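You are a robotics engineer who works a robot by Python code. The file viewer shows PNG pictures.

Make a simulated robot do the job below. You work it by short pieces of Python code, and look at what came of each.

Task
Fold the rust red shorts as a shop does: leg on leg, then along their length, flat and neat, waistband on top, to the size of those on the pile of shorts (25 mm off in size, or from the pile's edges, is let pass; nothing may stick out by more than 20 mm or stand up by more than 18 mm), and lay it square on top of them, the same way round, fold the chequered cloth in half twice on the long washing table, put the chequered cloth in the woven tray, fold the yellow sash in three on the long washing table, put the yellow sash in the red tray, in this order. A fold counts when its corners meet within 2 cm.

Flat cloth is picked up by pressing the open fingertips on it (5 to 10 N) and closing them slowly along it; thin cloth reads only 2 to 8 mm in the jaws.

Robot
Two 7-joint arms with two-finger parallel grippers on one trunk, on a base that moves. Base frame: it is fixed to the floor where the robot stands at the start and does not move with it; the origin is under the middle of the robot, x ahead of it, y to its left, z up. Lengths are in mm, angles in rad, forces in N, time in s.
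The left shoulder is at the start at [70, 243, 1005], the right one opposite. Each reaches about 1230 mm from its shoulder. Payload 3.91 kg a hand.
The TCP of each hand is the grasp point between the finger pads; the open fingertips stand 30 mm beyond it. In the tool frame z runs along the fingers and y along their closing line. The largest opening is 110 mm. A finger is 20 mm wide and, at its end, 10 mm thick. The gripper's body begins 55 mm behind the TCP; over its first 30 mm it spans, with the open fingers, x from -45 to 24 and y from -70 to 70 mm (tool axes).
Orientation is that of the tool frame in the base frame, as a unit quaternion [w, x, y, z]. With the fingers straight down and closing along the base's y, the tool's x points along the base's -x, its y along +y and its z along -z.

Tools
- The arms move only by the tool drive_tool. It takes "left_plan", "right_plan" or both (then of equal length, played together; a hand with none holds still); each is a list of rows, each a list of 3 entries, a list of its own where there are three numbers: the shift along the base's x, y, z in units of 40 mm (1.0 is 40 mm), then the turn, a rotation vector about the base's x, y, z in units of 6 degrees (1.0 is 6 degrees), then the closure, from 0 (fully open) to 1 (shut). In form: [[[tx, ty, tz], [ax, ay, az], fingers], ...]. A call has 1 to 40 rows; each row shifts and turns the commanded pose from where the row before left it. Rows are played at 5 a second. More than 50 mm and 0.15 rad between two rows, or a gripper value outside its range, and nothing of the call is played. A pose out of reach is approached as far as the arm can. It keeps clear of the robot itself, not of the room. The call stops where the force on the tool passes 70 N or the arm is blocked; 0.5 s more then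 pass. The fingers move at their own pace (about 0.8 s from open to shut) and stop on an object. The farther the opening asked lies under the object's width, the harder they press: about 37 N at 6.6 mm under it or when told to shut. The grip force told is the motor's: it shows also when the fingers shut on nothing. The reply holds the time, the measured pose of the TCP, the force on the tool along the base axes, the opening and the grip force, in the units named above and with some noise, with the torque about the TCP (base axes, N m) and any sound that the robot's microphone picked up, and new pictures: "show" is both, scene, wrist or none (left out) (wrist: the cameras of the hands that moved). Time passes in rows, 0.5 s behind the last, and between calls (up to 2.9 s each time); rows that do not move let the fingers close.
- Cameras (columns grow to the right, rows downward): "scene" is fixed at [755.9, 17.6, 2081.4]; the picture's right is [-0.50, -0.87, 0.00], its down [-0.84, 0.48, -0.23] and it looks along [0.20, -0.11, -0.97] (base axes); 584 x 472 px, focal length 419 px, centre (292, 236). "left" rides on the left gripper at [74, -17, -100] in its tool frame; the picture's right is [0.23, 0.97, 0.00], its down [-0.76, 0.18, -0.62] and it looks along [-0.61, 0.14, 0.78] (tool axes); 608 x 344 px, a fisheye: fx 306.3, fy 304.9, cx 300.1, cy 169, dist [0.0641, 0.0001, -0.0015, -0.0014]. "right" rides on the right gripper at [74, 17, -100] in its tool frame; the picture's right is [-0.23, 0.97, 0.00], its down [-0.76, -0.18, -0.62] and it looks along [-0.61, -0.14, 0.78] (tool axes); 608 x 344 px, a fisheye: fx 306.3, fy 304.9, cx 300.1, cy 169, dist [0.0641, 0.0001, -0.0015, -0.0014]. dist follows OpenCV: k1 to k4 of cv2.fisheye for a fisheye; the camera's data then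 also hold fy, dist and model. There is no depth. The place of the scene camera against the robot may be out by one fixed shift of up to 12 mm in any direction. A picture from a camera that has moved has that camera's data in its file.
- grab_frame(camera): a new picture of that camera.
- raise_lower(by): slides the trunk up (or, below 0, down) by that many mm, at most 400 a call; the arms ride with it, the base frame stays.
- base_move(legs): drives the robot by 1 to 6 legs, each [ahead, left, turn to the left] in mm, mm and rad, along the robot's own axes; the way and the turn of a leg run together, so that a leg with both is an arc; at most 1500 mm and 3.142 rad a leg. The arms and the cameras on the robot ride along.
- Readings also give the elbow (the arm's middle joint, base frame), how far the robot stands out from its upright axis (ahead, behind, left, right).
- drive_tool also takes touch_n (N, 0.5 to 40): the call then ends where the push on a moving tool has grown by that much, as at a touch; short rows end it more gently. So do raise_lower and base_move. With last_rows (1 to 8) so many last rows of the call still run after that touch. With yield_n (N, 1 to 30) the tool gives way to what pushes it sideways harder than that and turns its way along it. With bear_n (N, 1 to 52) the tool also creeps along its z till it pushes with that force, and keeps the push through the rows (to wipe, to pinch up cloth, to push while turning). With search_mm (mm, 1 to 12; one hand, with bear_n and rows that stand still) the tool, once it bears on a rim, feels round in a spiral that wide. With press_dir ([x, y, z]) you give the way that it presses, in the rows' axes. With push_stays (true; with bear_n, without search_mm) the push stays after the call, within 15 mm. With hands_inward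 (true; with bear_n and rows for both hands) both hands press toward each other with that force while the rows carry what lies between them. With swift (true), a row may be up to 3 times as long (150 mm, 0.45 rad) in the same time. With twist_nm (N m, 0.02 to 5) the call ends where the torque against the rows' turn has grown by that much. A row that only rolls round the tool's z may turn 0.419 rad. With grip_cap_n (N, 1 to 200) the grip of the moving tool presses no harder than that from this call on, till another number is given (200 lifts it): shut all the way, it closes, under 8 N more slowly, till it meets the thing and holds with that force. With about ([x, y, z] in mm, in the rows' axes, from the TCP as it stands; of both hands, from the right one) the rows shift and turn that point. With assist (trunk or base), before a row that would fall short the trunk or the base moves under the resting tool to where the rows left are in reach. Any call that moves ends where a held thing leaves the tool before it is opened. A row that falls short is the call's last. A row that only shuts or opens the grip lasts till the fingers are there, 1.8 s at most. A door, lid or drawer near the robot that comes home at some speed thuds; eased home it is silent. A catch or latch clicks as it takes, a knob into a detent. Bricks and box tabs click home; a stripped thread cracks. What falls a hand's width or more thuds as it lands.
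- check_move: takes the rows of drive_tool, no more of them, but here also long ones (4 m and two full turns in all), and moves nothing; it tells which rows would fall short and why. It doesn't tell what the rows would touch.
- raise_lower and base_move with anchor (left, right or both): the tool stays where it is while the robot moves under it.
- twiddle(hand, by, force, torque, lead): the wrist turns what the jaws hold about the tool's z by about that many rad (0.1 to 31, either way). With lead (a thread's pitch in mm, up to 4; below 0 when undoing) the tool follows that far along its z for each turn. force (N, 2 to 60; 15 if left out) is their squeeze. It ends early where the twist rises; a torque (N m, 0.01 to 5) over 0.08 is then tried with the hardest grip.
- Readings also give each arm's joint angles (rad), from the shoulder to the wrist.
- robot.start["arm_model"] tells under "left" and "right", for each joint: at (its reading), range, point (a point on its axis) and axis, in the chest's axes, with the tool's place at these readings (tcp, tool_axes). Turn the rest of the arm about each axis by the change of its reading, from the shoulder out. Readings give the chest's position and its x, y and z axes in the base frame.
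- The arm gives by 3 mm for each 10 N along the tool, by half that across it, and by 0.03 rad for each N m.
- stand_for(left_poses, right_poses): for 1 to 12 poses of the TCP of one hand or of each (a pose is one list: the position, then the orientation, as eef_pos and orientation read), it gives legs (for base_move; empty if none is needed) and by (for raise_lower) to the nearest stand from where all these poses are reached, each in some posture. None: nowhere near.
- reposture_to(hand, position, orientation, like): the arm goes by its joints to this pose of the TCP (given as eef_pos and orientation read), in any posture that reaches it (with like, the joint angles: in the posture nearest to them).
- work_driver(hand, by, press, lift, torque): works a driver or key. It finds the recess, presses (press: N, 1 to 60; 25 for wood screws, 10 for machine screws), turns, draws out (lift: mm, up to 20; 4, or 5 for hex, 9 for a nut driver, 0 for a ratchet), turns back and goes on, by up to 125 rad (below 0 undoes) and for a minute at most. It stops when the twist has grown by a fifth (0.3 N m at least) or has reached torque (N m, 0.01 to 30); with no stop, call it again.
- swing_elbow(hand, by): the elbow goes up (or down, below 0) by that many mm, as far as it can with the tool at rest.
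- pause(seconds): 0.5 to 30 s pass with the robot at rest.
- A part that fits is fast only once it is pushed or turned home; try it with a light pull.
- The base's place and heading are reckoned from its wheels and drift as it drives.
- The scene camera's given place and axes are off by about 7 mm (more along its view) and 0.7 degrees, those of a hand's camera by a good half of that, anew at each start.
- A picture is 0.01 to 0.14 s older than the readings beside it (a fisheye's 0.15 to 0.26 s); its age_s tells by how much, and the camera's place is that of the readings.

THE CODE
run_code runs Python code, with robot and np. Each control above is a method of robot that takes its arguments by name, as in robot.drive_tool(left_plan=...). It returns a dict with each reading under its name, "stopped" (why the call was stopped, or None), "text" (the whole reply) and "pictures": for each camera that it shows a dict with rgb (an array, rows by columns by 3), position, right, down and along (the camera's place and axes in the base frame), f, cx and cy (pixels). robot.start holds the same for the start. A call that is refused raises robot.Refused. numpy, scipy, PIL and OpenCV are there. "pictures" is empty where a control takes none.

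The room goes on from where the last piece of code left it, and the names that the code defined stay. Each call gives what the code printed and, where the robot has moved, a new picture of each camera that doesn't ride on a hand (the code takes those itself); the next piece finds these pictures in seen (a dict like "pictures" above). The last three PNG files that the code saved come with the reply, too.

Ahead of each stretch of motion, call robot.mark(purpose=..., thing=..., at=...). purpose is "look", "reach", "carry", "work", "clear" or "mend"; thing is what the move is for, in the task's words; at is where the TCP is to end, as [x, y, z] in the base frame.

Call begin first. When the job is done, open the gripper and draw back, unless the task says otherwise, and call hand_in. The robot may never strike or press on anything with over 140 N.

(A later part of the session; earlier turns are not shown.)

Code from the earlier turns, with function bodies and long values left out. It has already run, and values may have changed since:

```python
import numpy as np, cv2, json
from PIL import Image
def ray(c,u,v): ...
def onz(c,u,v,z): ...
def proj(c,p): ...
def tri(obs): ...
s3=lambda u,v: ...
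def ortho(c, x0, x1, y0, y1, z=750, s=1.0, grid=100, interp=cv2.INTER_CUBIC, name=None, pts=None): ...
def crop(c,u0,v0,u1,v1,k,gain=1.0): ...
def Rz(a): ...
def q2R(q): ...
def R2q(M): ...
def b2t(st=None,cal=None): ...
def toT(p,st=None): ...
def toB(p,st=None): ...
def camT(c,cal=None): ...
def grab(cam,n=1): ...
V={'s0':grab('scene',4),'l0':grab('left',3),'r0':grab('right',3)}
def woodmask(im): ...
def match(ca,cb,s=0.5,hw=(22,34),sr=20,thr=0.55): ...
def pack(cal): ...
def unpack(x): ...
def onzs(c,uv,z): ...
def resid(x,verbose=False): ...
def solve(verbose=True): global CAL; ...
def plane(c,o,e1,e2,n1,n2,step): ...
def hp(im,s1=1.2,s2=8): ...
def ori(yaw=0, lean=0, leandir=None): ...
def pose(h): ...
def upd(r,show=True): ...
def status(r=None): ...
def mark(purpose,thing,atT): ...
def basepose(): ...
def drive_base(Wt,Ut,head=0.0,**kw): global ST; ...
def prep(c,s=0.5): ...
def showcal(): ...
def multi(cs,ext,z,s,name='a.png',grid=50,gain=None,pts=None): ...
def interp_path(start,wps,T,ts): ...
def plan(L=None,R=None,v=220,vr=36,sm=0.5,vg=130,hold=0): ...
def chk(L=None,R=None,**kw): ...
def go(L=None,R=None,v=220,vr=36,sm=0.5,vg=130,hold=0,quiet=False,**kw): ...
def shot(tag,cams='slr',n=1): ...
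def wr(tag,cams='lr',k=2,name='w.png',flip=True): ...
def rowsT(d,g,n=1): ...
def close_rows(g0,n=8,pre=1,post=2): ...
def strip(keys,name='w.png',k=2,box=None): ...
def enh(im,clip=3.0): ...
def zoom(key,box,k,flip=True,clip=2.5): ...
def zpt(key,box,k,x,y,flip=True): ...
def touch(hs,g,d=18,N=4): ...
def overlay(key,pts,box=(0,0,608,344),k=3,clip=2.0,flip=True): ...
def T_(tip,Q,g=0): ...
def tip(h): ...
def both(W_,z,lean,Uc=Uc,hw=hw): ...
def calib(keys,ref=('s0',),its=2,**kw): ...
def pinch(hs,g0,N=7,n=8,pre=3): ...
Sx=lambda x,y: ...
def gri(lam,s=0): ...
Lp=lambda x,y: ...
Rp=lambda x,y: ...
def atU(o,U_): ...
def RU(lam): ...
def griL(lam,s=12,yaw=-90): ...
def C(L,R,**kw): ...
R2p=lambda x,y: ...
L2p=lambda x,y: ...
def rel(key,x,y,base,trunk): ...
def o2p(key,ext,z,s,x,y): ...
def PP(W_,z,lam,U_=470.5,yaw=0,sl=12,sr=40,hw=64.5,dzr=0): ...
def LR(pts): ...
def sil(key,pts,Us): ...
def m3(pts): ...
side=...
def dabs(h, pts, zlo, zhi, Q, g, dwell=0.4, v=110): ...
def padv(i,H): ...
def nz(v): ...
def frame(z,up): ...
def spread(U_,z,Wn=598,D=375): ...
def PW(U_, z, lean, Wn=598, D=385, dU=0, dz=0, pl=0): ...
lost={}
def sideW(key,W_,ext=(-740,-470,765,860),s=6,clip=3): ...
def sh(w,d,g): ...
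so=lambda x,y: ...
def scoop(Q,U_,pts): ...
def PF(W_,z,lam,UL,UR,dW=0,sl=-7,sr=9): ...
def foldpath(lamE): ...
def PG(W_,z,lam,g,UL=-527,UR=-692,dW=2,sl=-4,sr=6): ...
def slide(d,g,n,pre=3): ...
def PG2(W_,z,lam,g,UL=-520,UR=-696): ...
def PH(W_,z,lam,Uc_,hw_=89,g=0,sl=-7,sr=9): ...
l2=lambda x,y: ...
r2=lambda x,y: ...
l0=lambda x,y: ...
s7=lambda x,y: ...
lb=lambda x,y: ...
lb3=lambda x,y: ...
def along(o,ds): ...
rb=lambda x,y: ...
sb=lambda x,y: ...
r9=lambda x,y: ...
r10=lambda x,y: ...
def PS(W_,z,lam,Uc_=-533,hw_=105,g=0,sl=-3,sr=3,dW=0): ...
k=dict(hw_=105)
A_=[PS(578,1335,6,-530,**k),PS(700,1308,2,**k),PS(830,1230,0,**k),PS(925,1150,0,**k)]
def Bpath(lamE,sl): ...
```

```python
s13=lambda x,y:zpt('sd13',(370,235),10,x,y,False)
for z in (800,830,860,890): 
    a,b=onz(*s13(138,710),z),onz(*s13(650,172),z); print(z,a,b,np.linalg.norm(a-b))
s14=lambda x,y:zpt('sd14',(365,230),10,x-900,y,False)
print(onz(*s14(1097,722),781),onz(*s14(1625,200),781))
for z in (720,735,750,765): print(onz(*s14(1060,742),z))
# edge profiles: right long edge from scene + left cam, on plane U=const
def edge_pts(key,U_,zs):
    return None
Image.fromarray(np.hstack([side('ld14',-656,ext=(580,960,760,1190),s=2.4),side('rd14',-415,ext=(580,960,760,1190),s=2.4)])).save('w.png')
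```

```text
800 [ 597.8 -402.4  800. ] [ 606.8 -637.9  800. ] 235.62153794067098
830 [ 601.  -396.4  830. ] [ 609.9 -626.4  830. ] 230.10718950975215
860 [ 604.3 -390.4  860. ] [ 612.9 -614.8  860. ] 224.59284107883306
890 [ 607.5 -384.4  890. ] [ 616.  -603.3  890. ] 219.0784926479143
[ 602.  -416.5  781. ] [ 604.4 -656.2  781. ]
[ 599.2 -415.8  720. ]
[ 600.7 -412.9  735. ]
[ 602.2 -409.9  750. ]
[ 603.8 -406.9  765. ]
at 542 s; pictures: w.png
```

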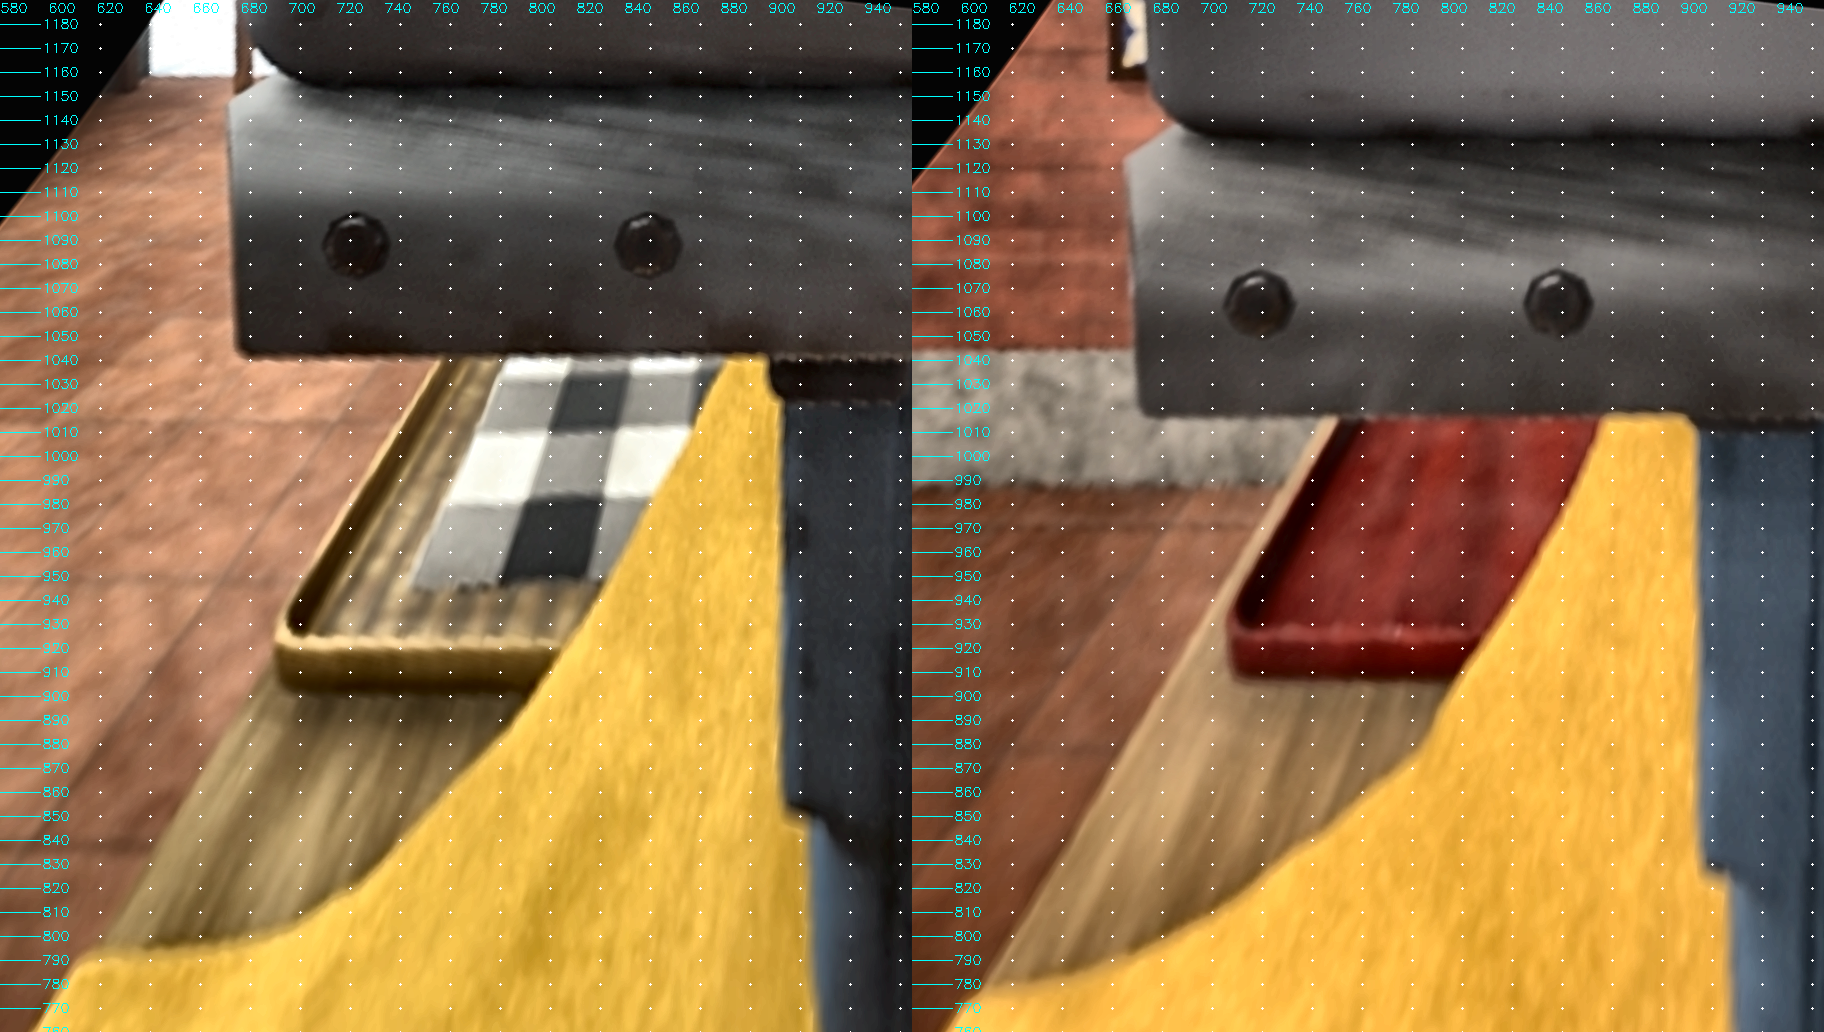

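```python
A_=[PS(980,1140,8,**k)]
if C(*LR(A_)):
    mark('work','yellow sash',A_[-1][1][0])
    go(*LR(A_),v=70,sm=.4)
    shot('d15','slr',3)
    Image.fromarray(np.hstack([padv(zoom('sd15',(365,230,455,315),10,False,2),900),padv(zoom('ld15',(420,200,540,344),6,True,2),900)])).save('w.png')
    Image.fromarray(np.hstack([side('ld15',-660,ext=(580,960,760,1090),s=2.4),side('rd15',-416,ext=(580,960,760,1090),s=2.4)])).save('a.png')
```

```text
every row is in reach 
  > left joints allow a turn about the tool's z of: [5.411, -0.698]
  > right joints allow a turn about the tool's z of: [3.84, -2.094]
L [ 977.7 -423.2 1169.4] z [0.13, -0.05, -0.99] y [0.99, 0.0, 0.13] F [1.  0.1 0. ] open 1.9 grip 37.1 elb [ 569. -113. 1532.] q [1.9, 0.24, -2.22, 1.2, -1.1, 1.06, 2.35]
R [ 975.2 -638.7 1170.5] z [0.13, 0.06, -0.99] y [-0.99, -0.0, -0.13] F [-0.6  1.1 -0.6] open 1.8 grip 36.9 elb [ 534. -949. 1357.] q [1.51, 0.56, -1.48, 1.29, 1.44, -1.47, -0.85]
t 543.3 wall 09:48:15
at 545 s; pictures: scene, w.png, a.png
```

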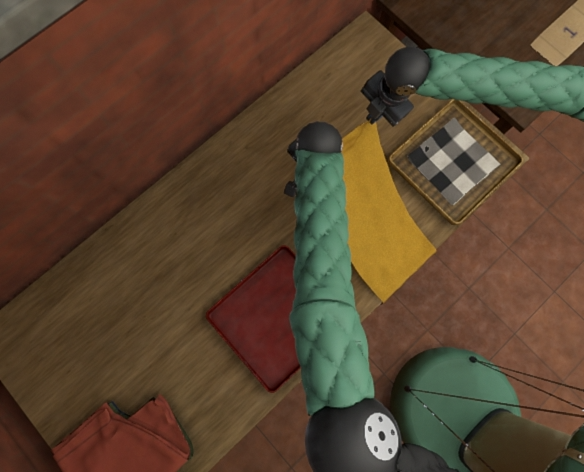

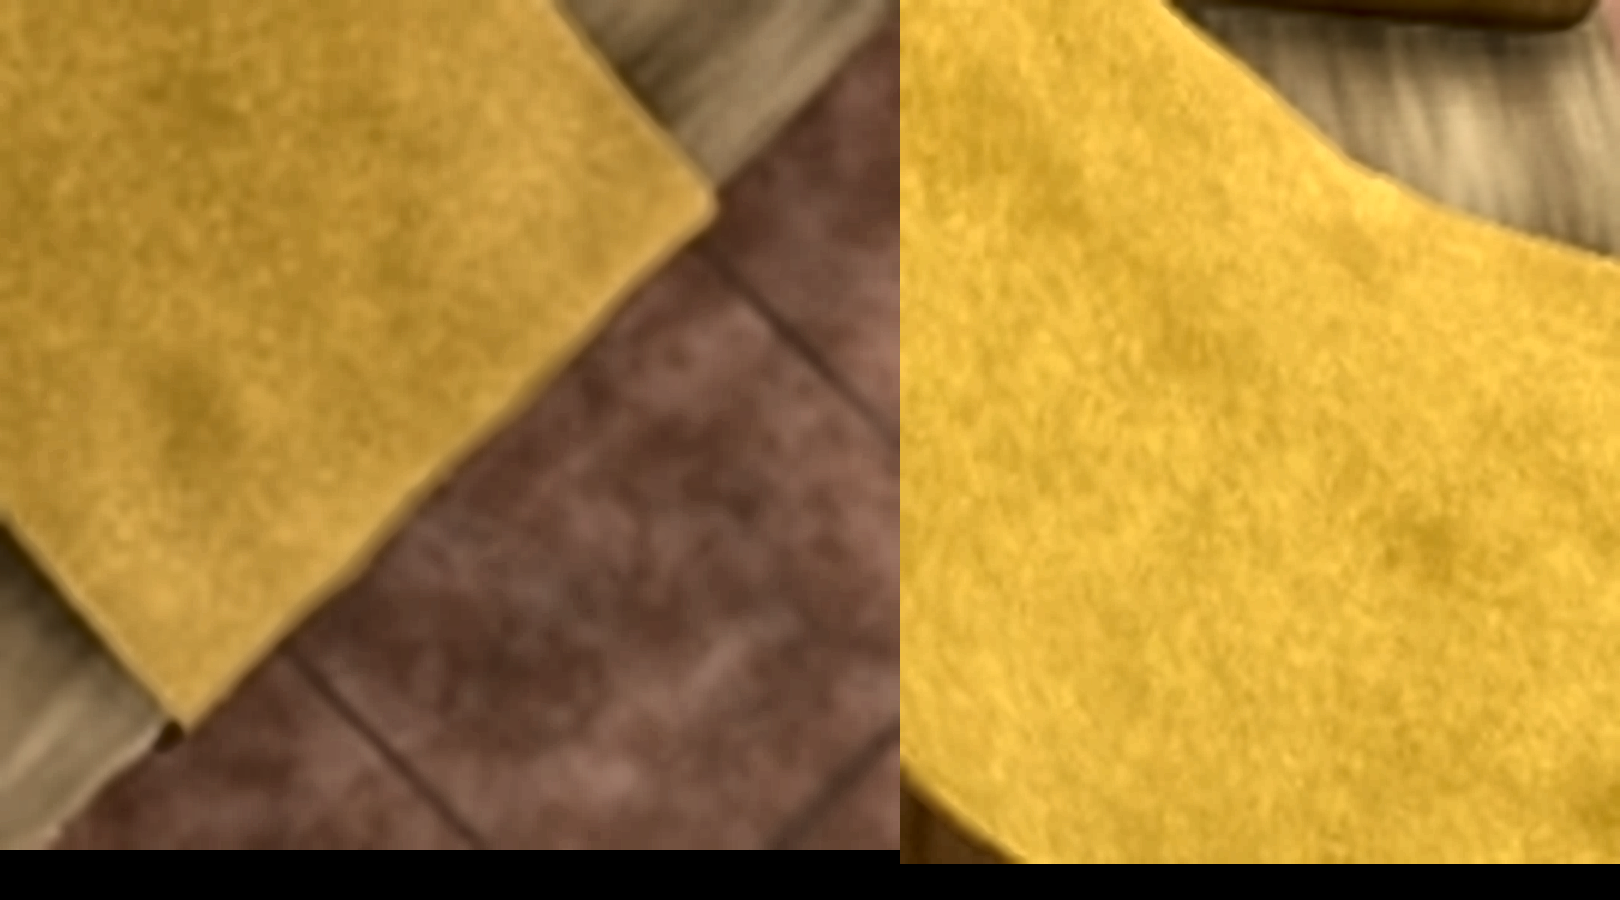

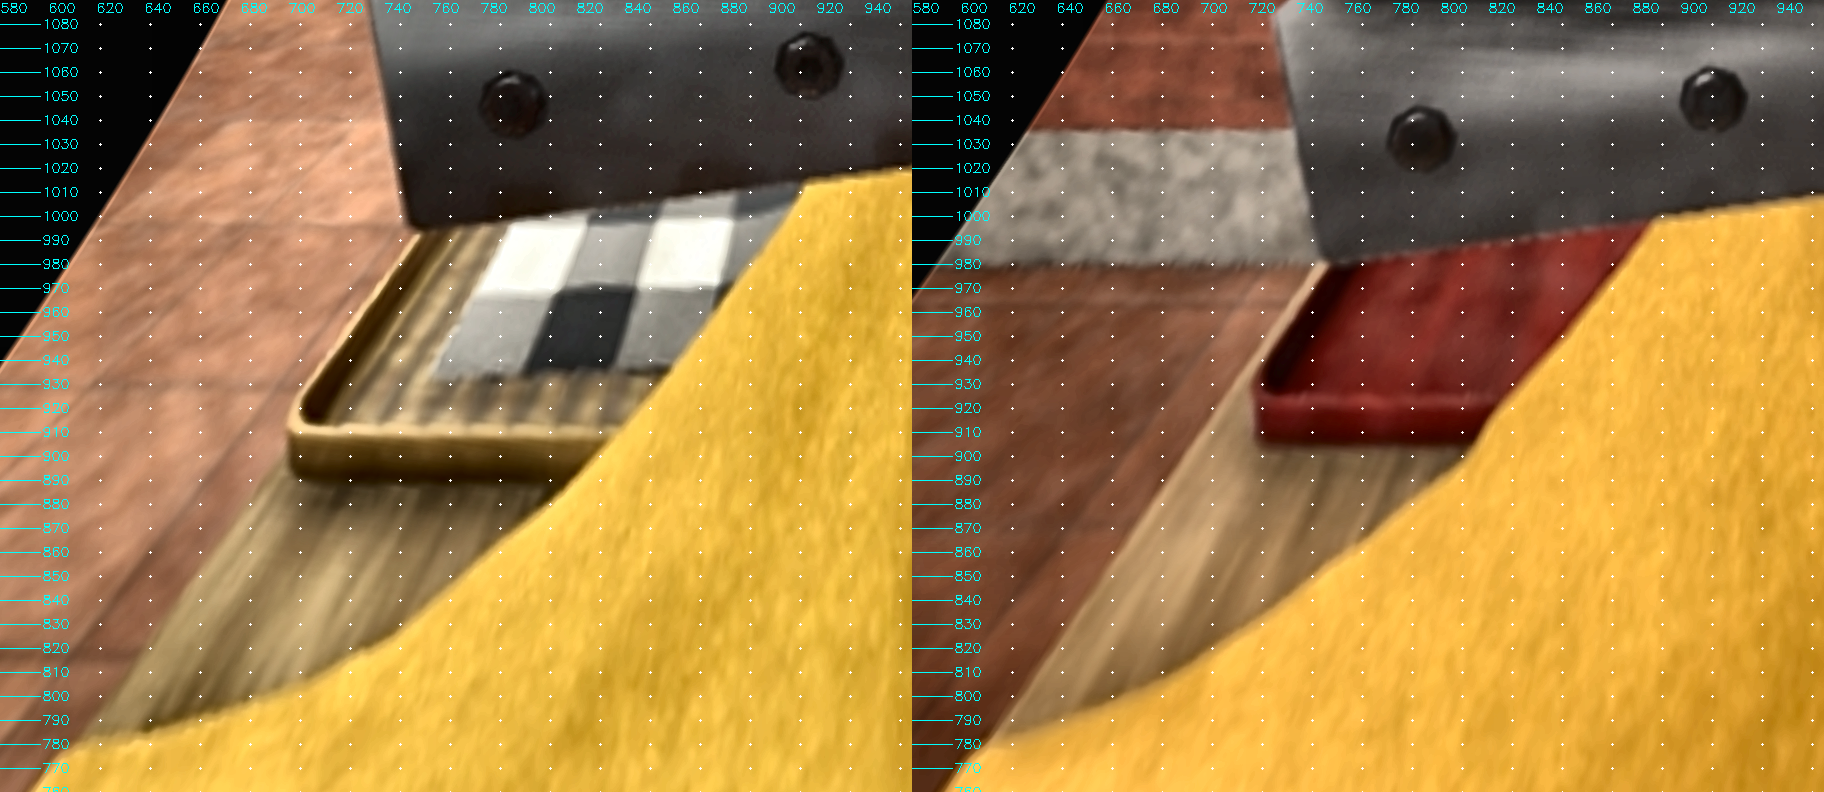

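```python
A_=[PS(995,1168,10,**k)]
if C(*LR(A_)):
    go(*LR(A_),v=50,sm=.4)
    shot('d16','slr',3)
    Image.fromarray(np.hstack([padv(zoom('sd16',(365,230,455,315),10,False,2),900),padv(zoom('sd15',(365,230,455,315),10,False,2),900)])).save('w.png')
    Image.fromarray(np.hstack([side('ld16',-660,ext=(580,960,760,1090),s=2.4),side('rd16',-416,ext=(580,960,760,1090),s=2.4)])).save('a.png')
```

```text
every row is in reach 
  > left joints allow a turn about the tool's z of: [5.236, -0.698]
  > right joints allow a turn about the tool's z of: [3.84, -2.094]
L [ 990.5 -431.5 1198.3] z [0.17, -0.05, -0.98] y [0.99, 0.0, 0.17] F [-0.8  0.5  0. ] open 1.9 grip 36.6 elb [ 566. -121. 1547.] q [1.92, 0.22, -2.21, 1.18, -1.11, 1.06, 2.35]
R [ 989.7 -639.9 1195. ] z [0.18, 0.05, -0.98] y [-0.98, 0.0, -0.18] F [-0.7 -0.3 -0.6] open 1.8 grip 37.0 elb [ 540. -947. 1364.] q [1.52, 0.55, -1.46, 1.27, 1.42, -1.46, -0.86]
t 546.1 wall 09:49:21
at 549 s; pictures: scene, w.png, a.png
```

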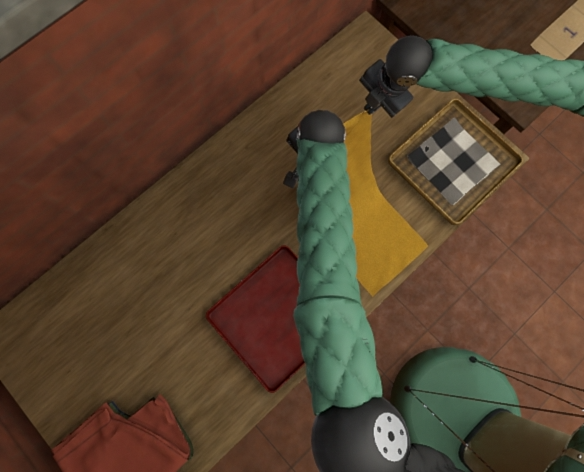

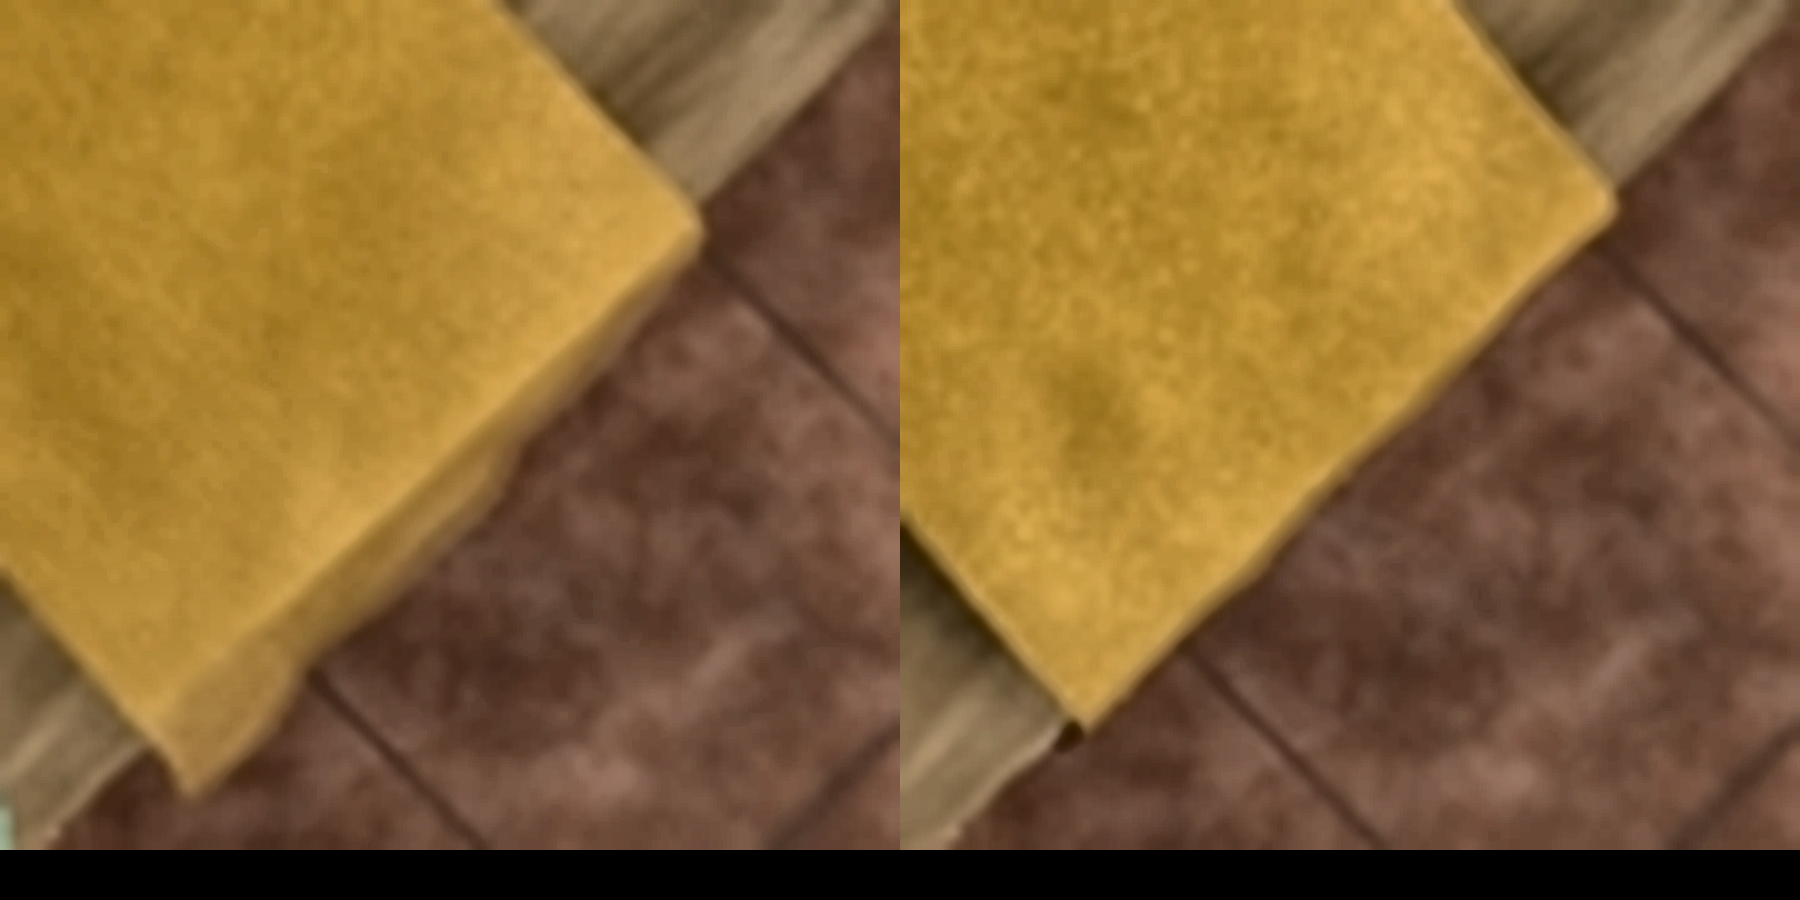

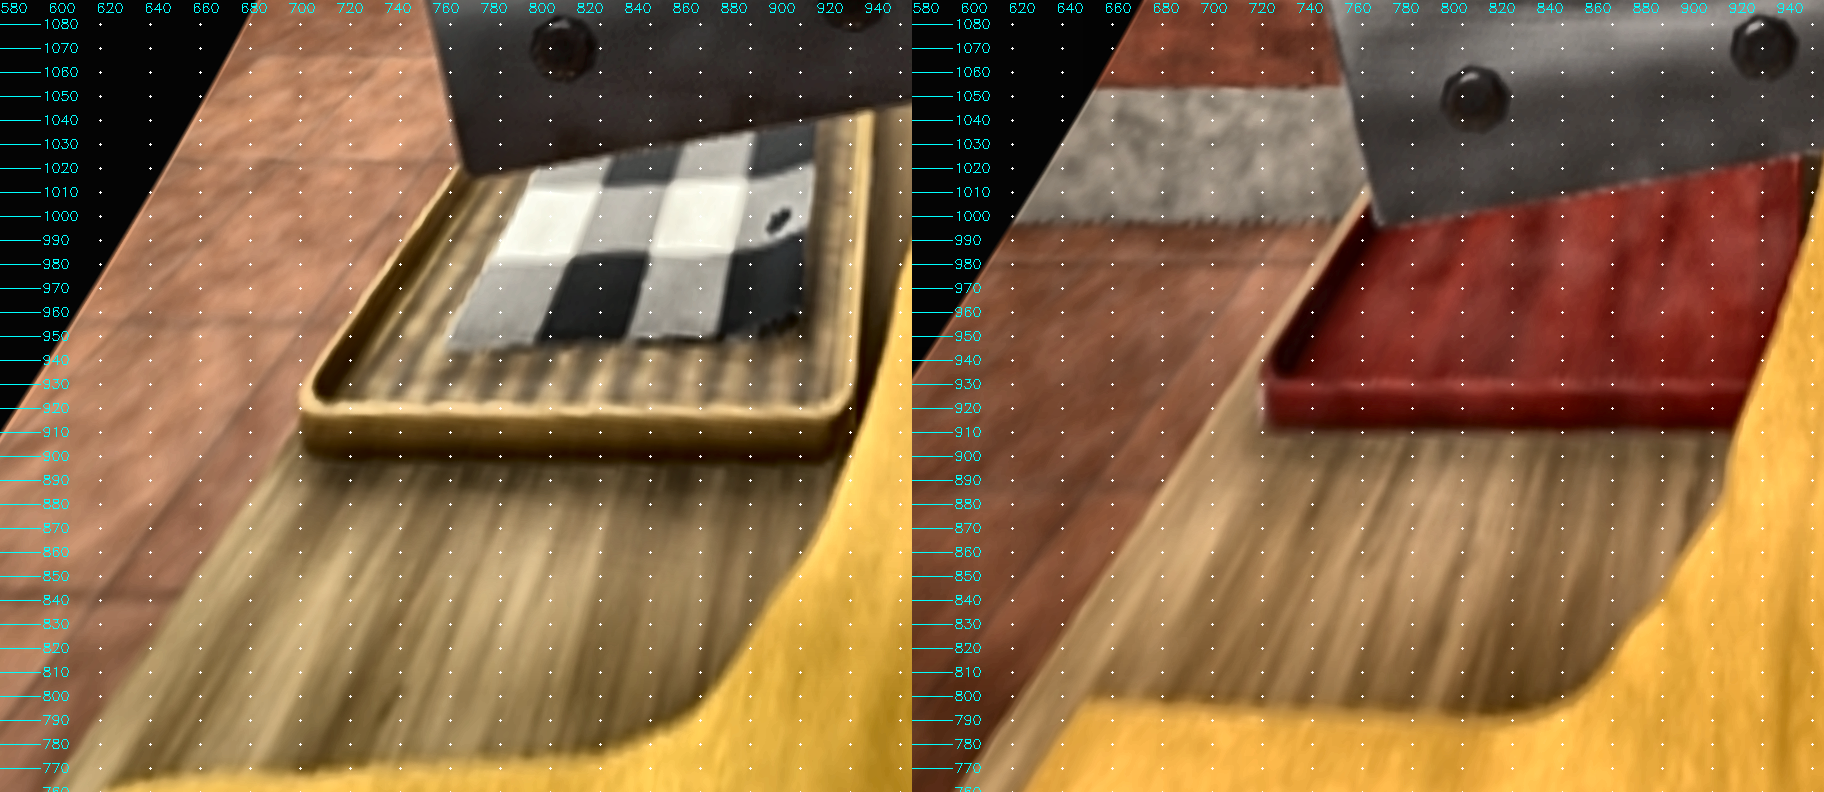

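```python
shot('d17','slr',3)
multi([V['sd17'],V['ld17'],V['rd17']],(580,1060,-760,-300),781,1.4)
Image.fromarray(np.hstack([side('ld17',-652,ext=(620,1020,760,1200),s=2.3),side('rd17',-413,ext=(620,1020,760,1200),s=2.3)])).save('w.png')
print(tip('left'),tip('right'))
```

```text
[ 995.6 -432.9 1168.8] [ 995.  -638.3 1165.5]
at 549 s; pictures: a.png, w.png
```

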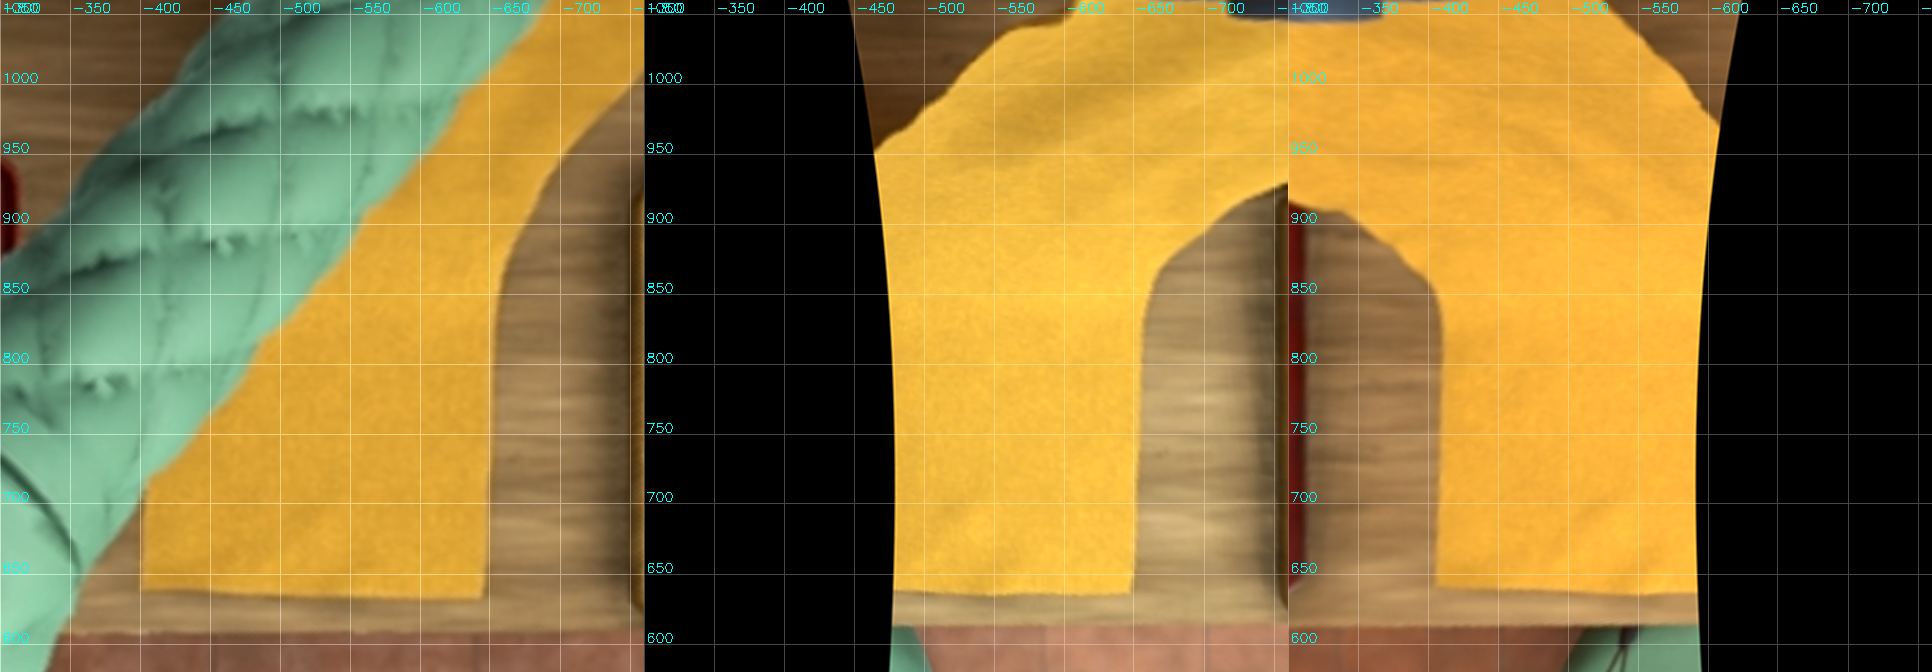

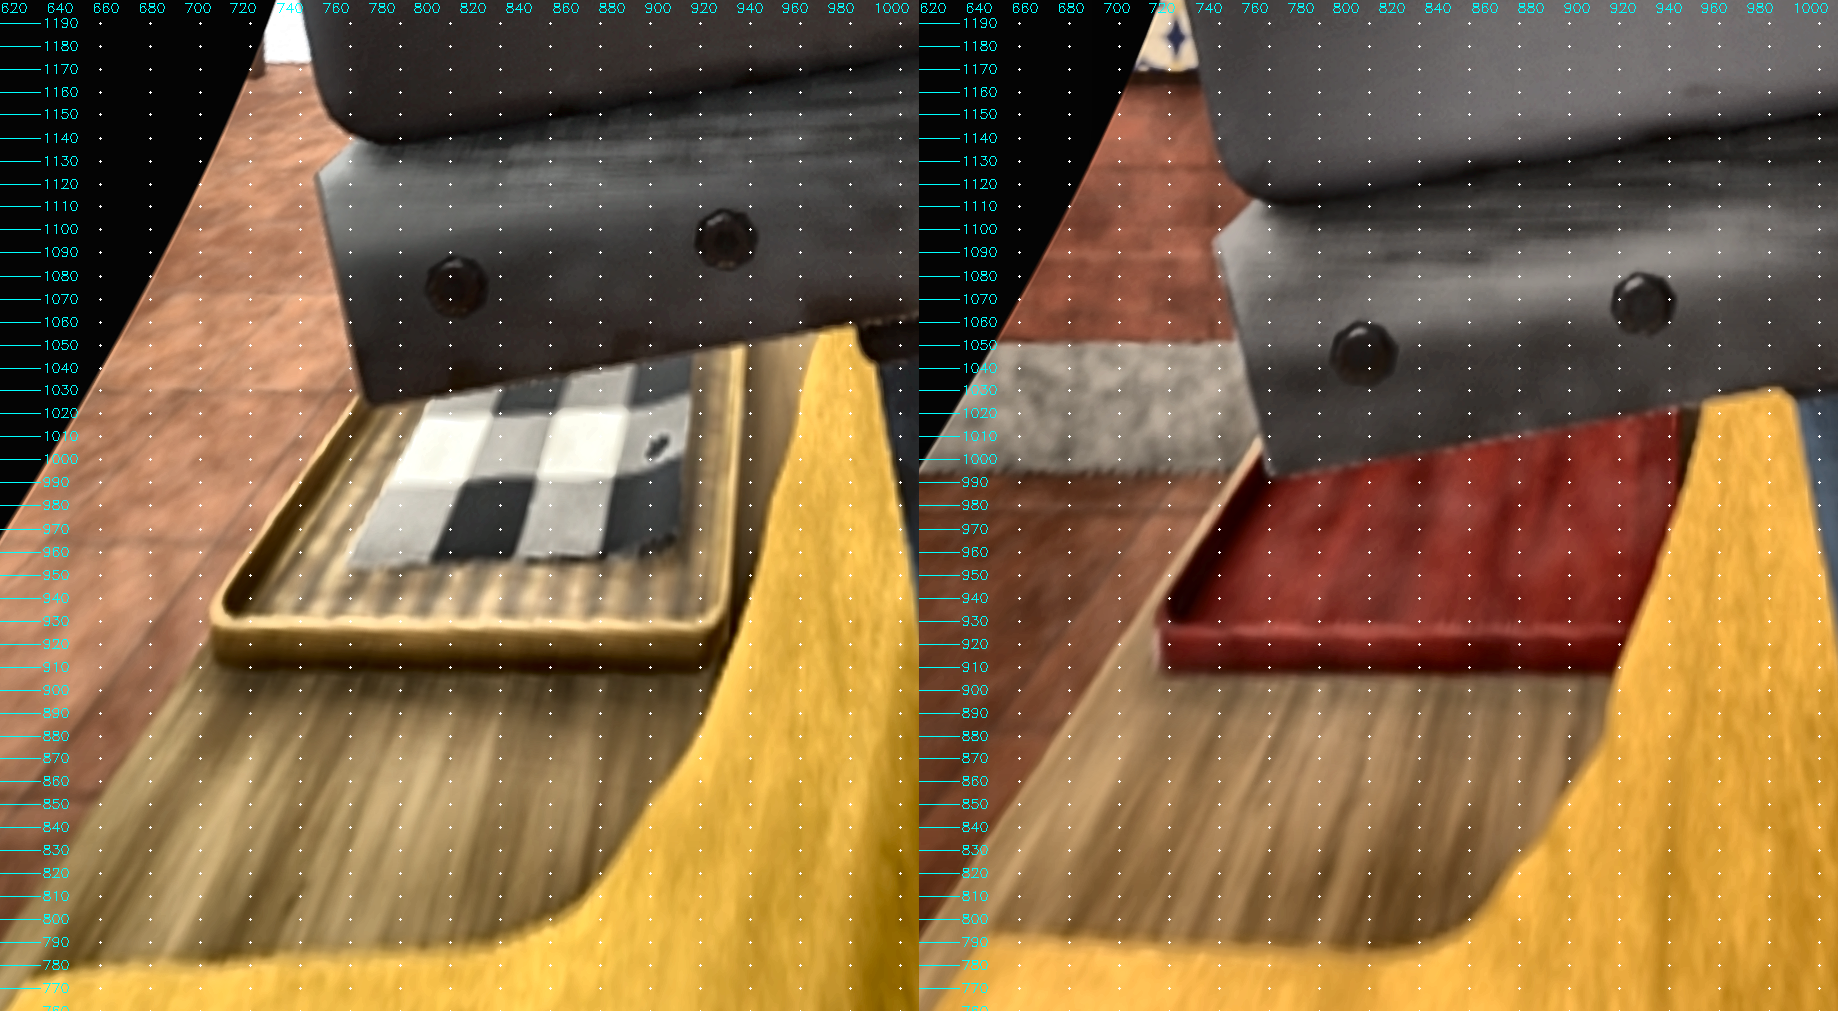

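```python
def Bp(sl=-6):
    k=dict(hw_=106,sl=sl)
    return [PS(1030,1092,16,-537,**k),PS(1072,1020,24,-540,**k),PS(1094,948,28,-541,**k),PS(1060,926,30,-539,**k),PS(1000,885,33,-536,**k),PS(945,835,36,-534,dW=-3,**k),PS(902,804,37,-532,dW=-6,**k)]
B_=Bp()
if C(*LR(B_+[PS(850,806,37,-532,hw_=106,sl=-6)])):
    mark('work','yellow sash',B_[-1][1][0])
    go(*LR(B_),v=[110,120,100,100,120,110,70],sm=.45)
    shot('d18','slr',3); wr('d18','lr',2)
    multi([V['sd18'],V['ld18'],V['rd18']],(600,1120,-740,-340),783,1.6)
    print(tip('left'),tip('right'))
```

```text
every row is in reach 
  > left joints allow a turn about the tool's z of: [6.283, -0.524]
  > right joints allow a turn about the tool's z of: [4.538, -3.491]
L [ 881.2 -419.   826.4] z [0.6, -0.11, -0.79] y [0.8, 0.0, 0.61] F [ 0.   0.5 -0.7] open 1.9 grip 36.9 elb [ 493.    1. 1136.] q [1.06, 0.47, -1.57, 1.46, -2.64, 0.93, 2.88]
R [ 876.5 -639.2  828.9] z [0.6, 0.05, -0.8] y [-0.8, 0.0, -0.6] F [-0.2 -0.1  0.1] open 1.8 grip 37.0 elb [  452. -1002.  1173.] q [1.08, 0.67, -1.61, 1.54, 0.53, -0.87, -0.3]
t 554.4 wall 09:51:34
[ 899.3 -422.3  802.7] [ 894.5 -637.6  805. ]
at 554 s; pictures: scene, w.png, a.png
```

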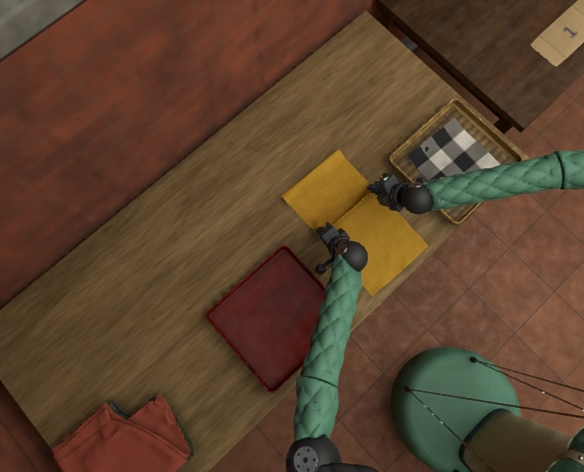

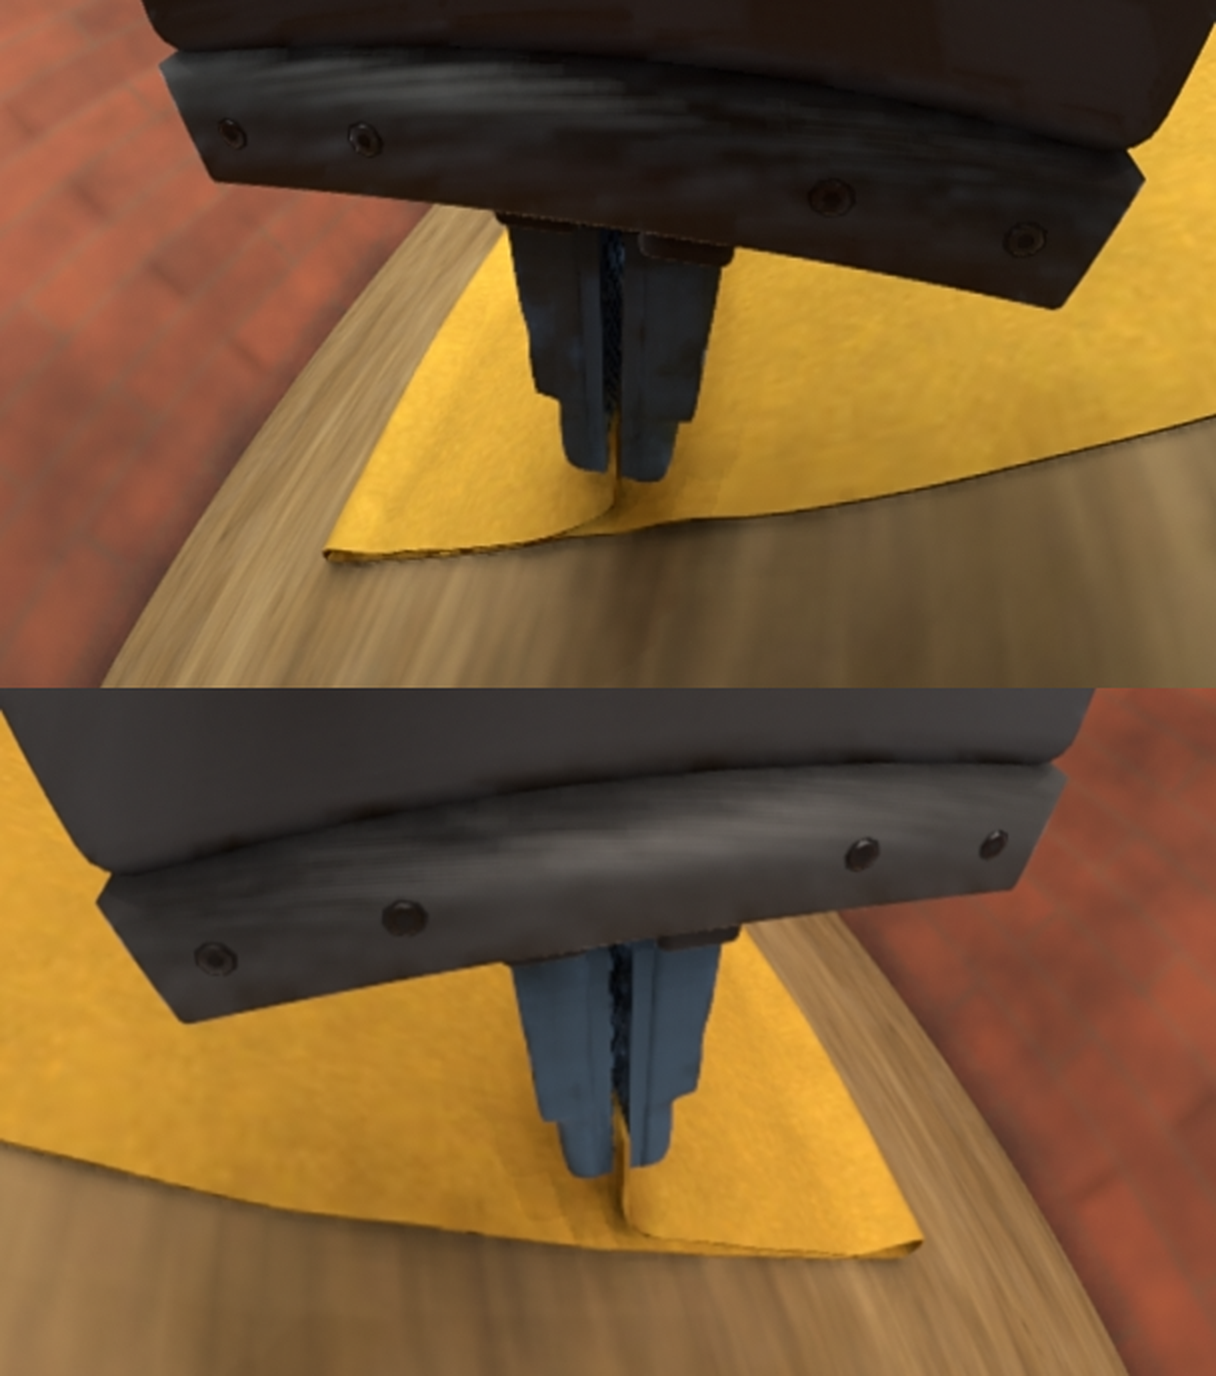

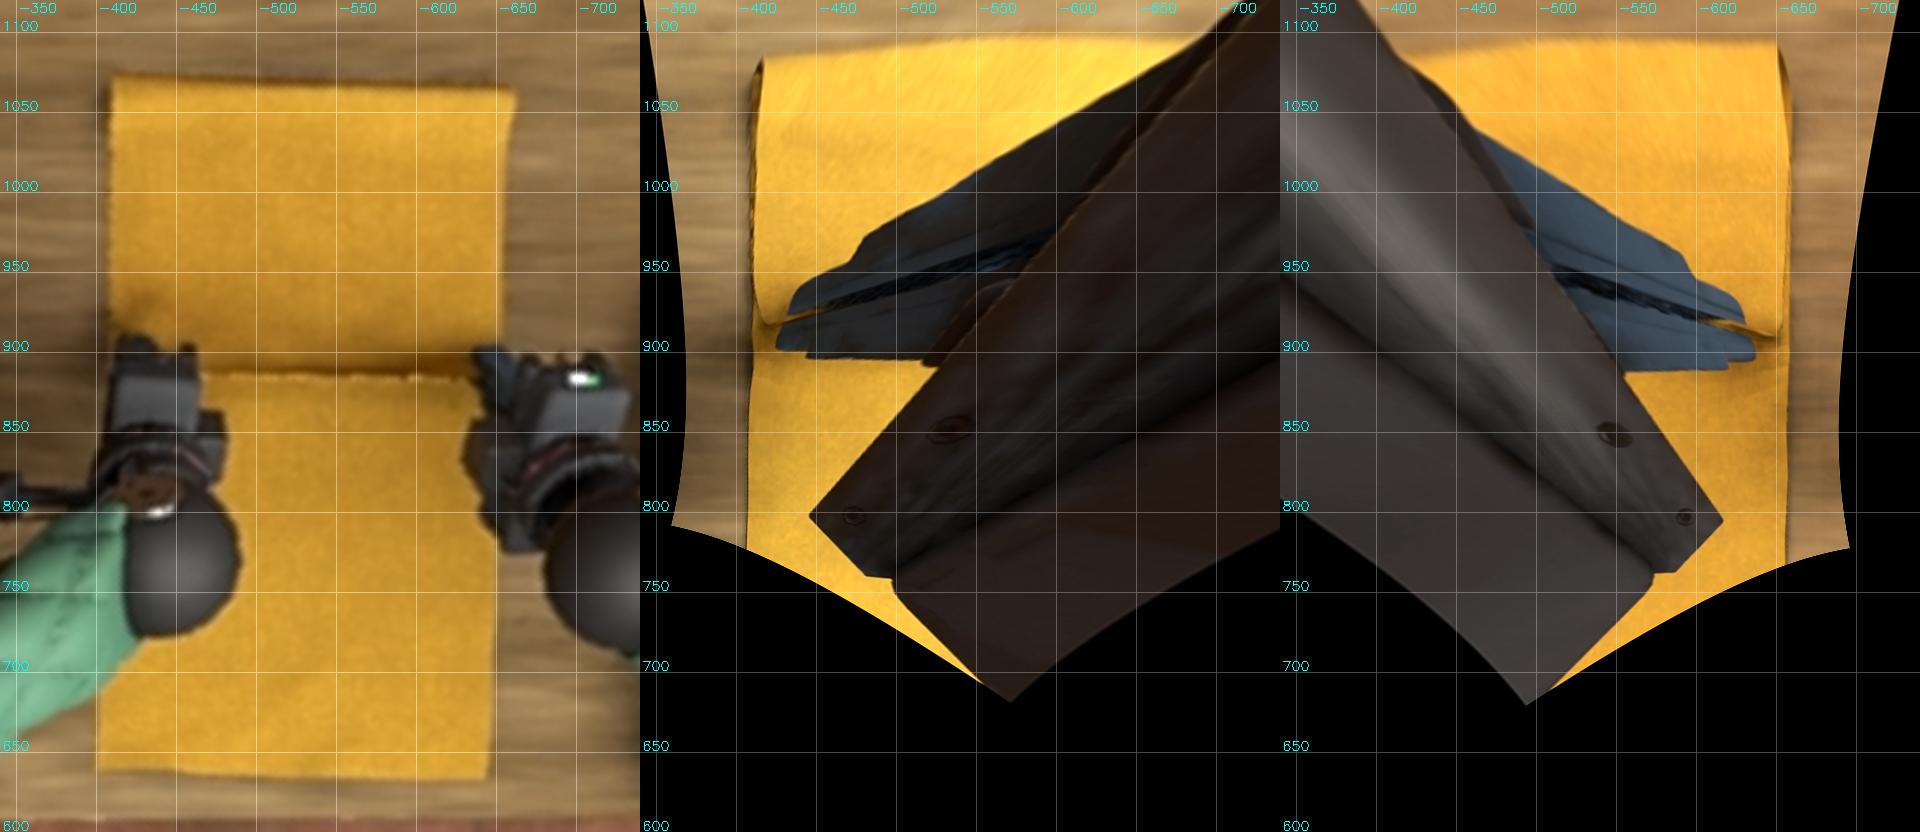

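```python
k=dict(hw_=107,sl=-6)
Lw,Rw=LR([PS(897,801,37,-531,dW=-4,**k),PS(897,801,37,-531,dW=-4,g=22,**k),PS(848,805,37,-531,dW=-4,g=22,**k)])
L2=[T_([825,-420,860],griL(32,-8),22),T_([800,-400,950],griL(28,-10),20)]
R2=[T_([790,-634,855],gri(26,4),22),T_([690,-622,860],gri(8,4),12)]
if C(Lw+L2,Rw+R2):
    mark('clear','yellow sash',L2[-1][0])
    go(Lw+L2,Rw+R2,v=[30,50,60,140,160],vg=50,sm=.3)
    shot('d19','slr',3)
    multi([V['sd19'],V['ld19'],V['rd19']],(600,1120,-740,-340),783,1.6)
print([n for n in lost if 'q' in n.lower()])
```

```text
every row is in reach 
  > left joints allow a turn about the tool's z of: [6.283, -0.873]
  > right joints allow a turn about the tool's z of: [4.538, -2.793]
L [ 789.6 -396.   977.5] z [0.46, -0.17, -0.87] y [0.88, -0.01, 0.47] F [-0.2  0.6  0.5] open 20.5 grip 0.1 elb [ 469.   83. 1182.] q [1.11, 0.64, -1.43, 1.84, -2.37, 1.19, 2.79]
R [ 685.5 -623.8  888.3] z [0.14, 0.07, -0.99] y [-0.99, -0.0, -0.14] F [ 0.7  0.4 -0.1] open 12.1 grip 0.1 elb [  421. -1060.  1218.] q [1.15, 0.81, -1.63, 1.9, 1.06, -1.21, -0.39]
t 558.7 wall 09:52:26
['q2R', 'R2q']
at 559 s; pictures: scene, a.png
```

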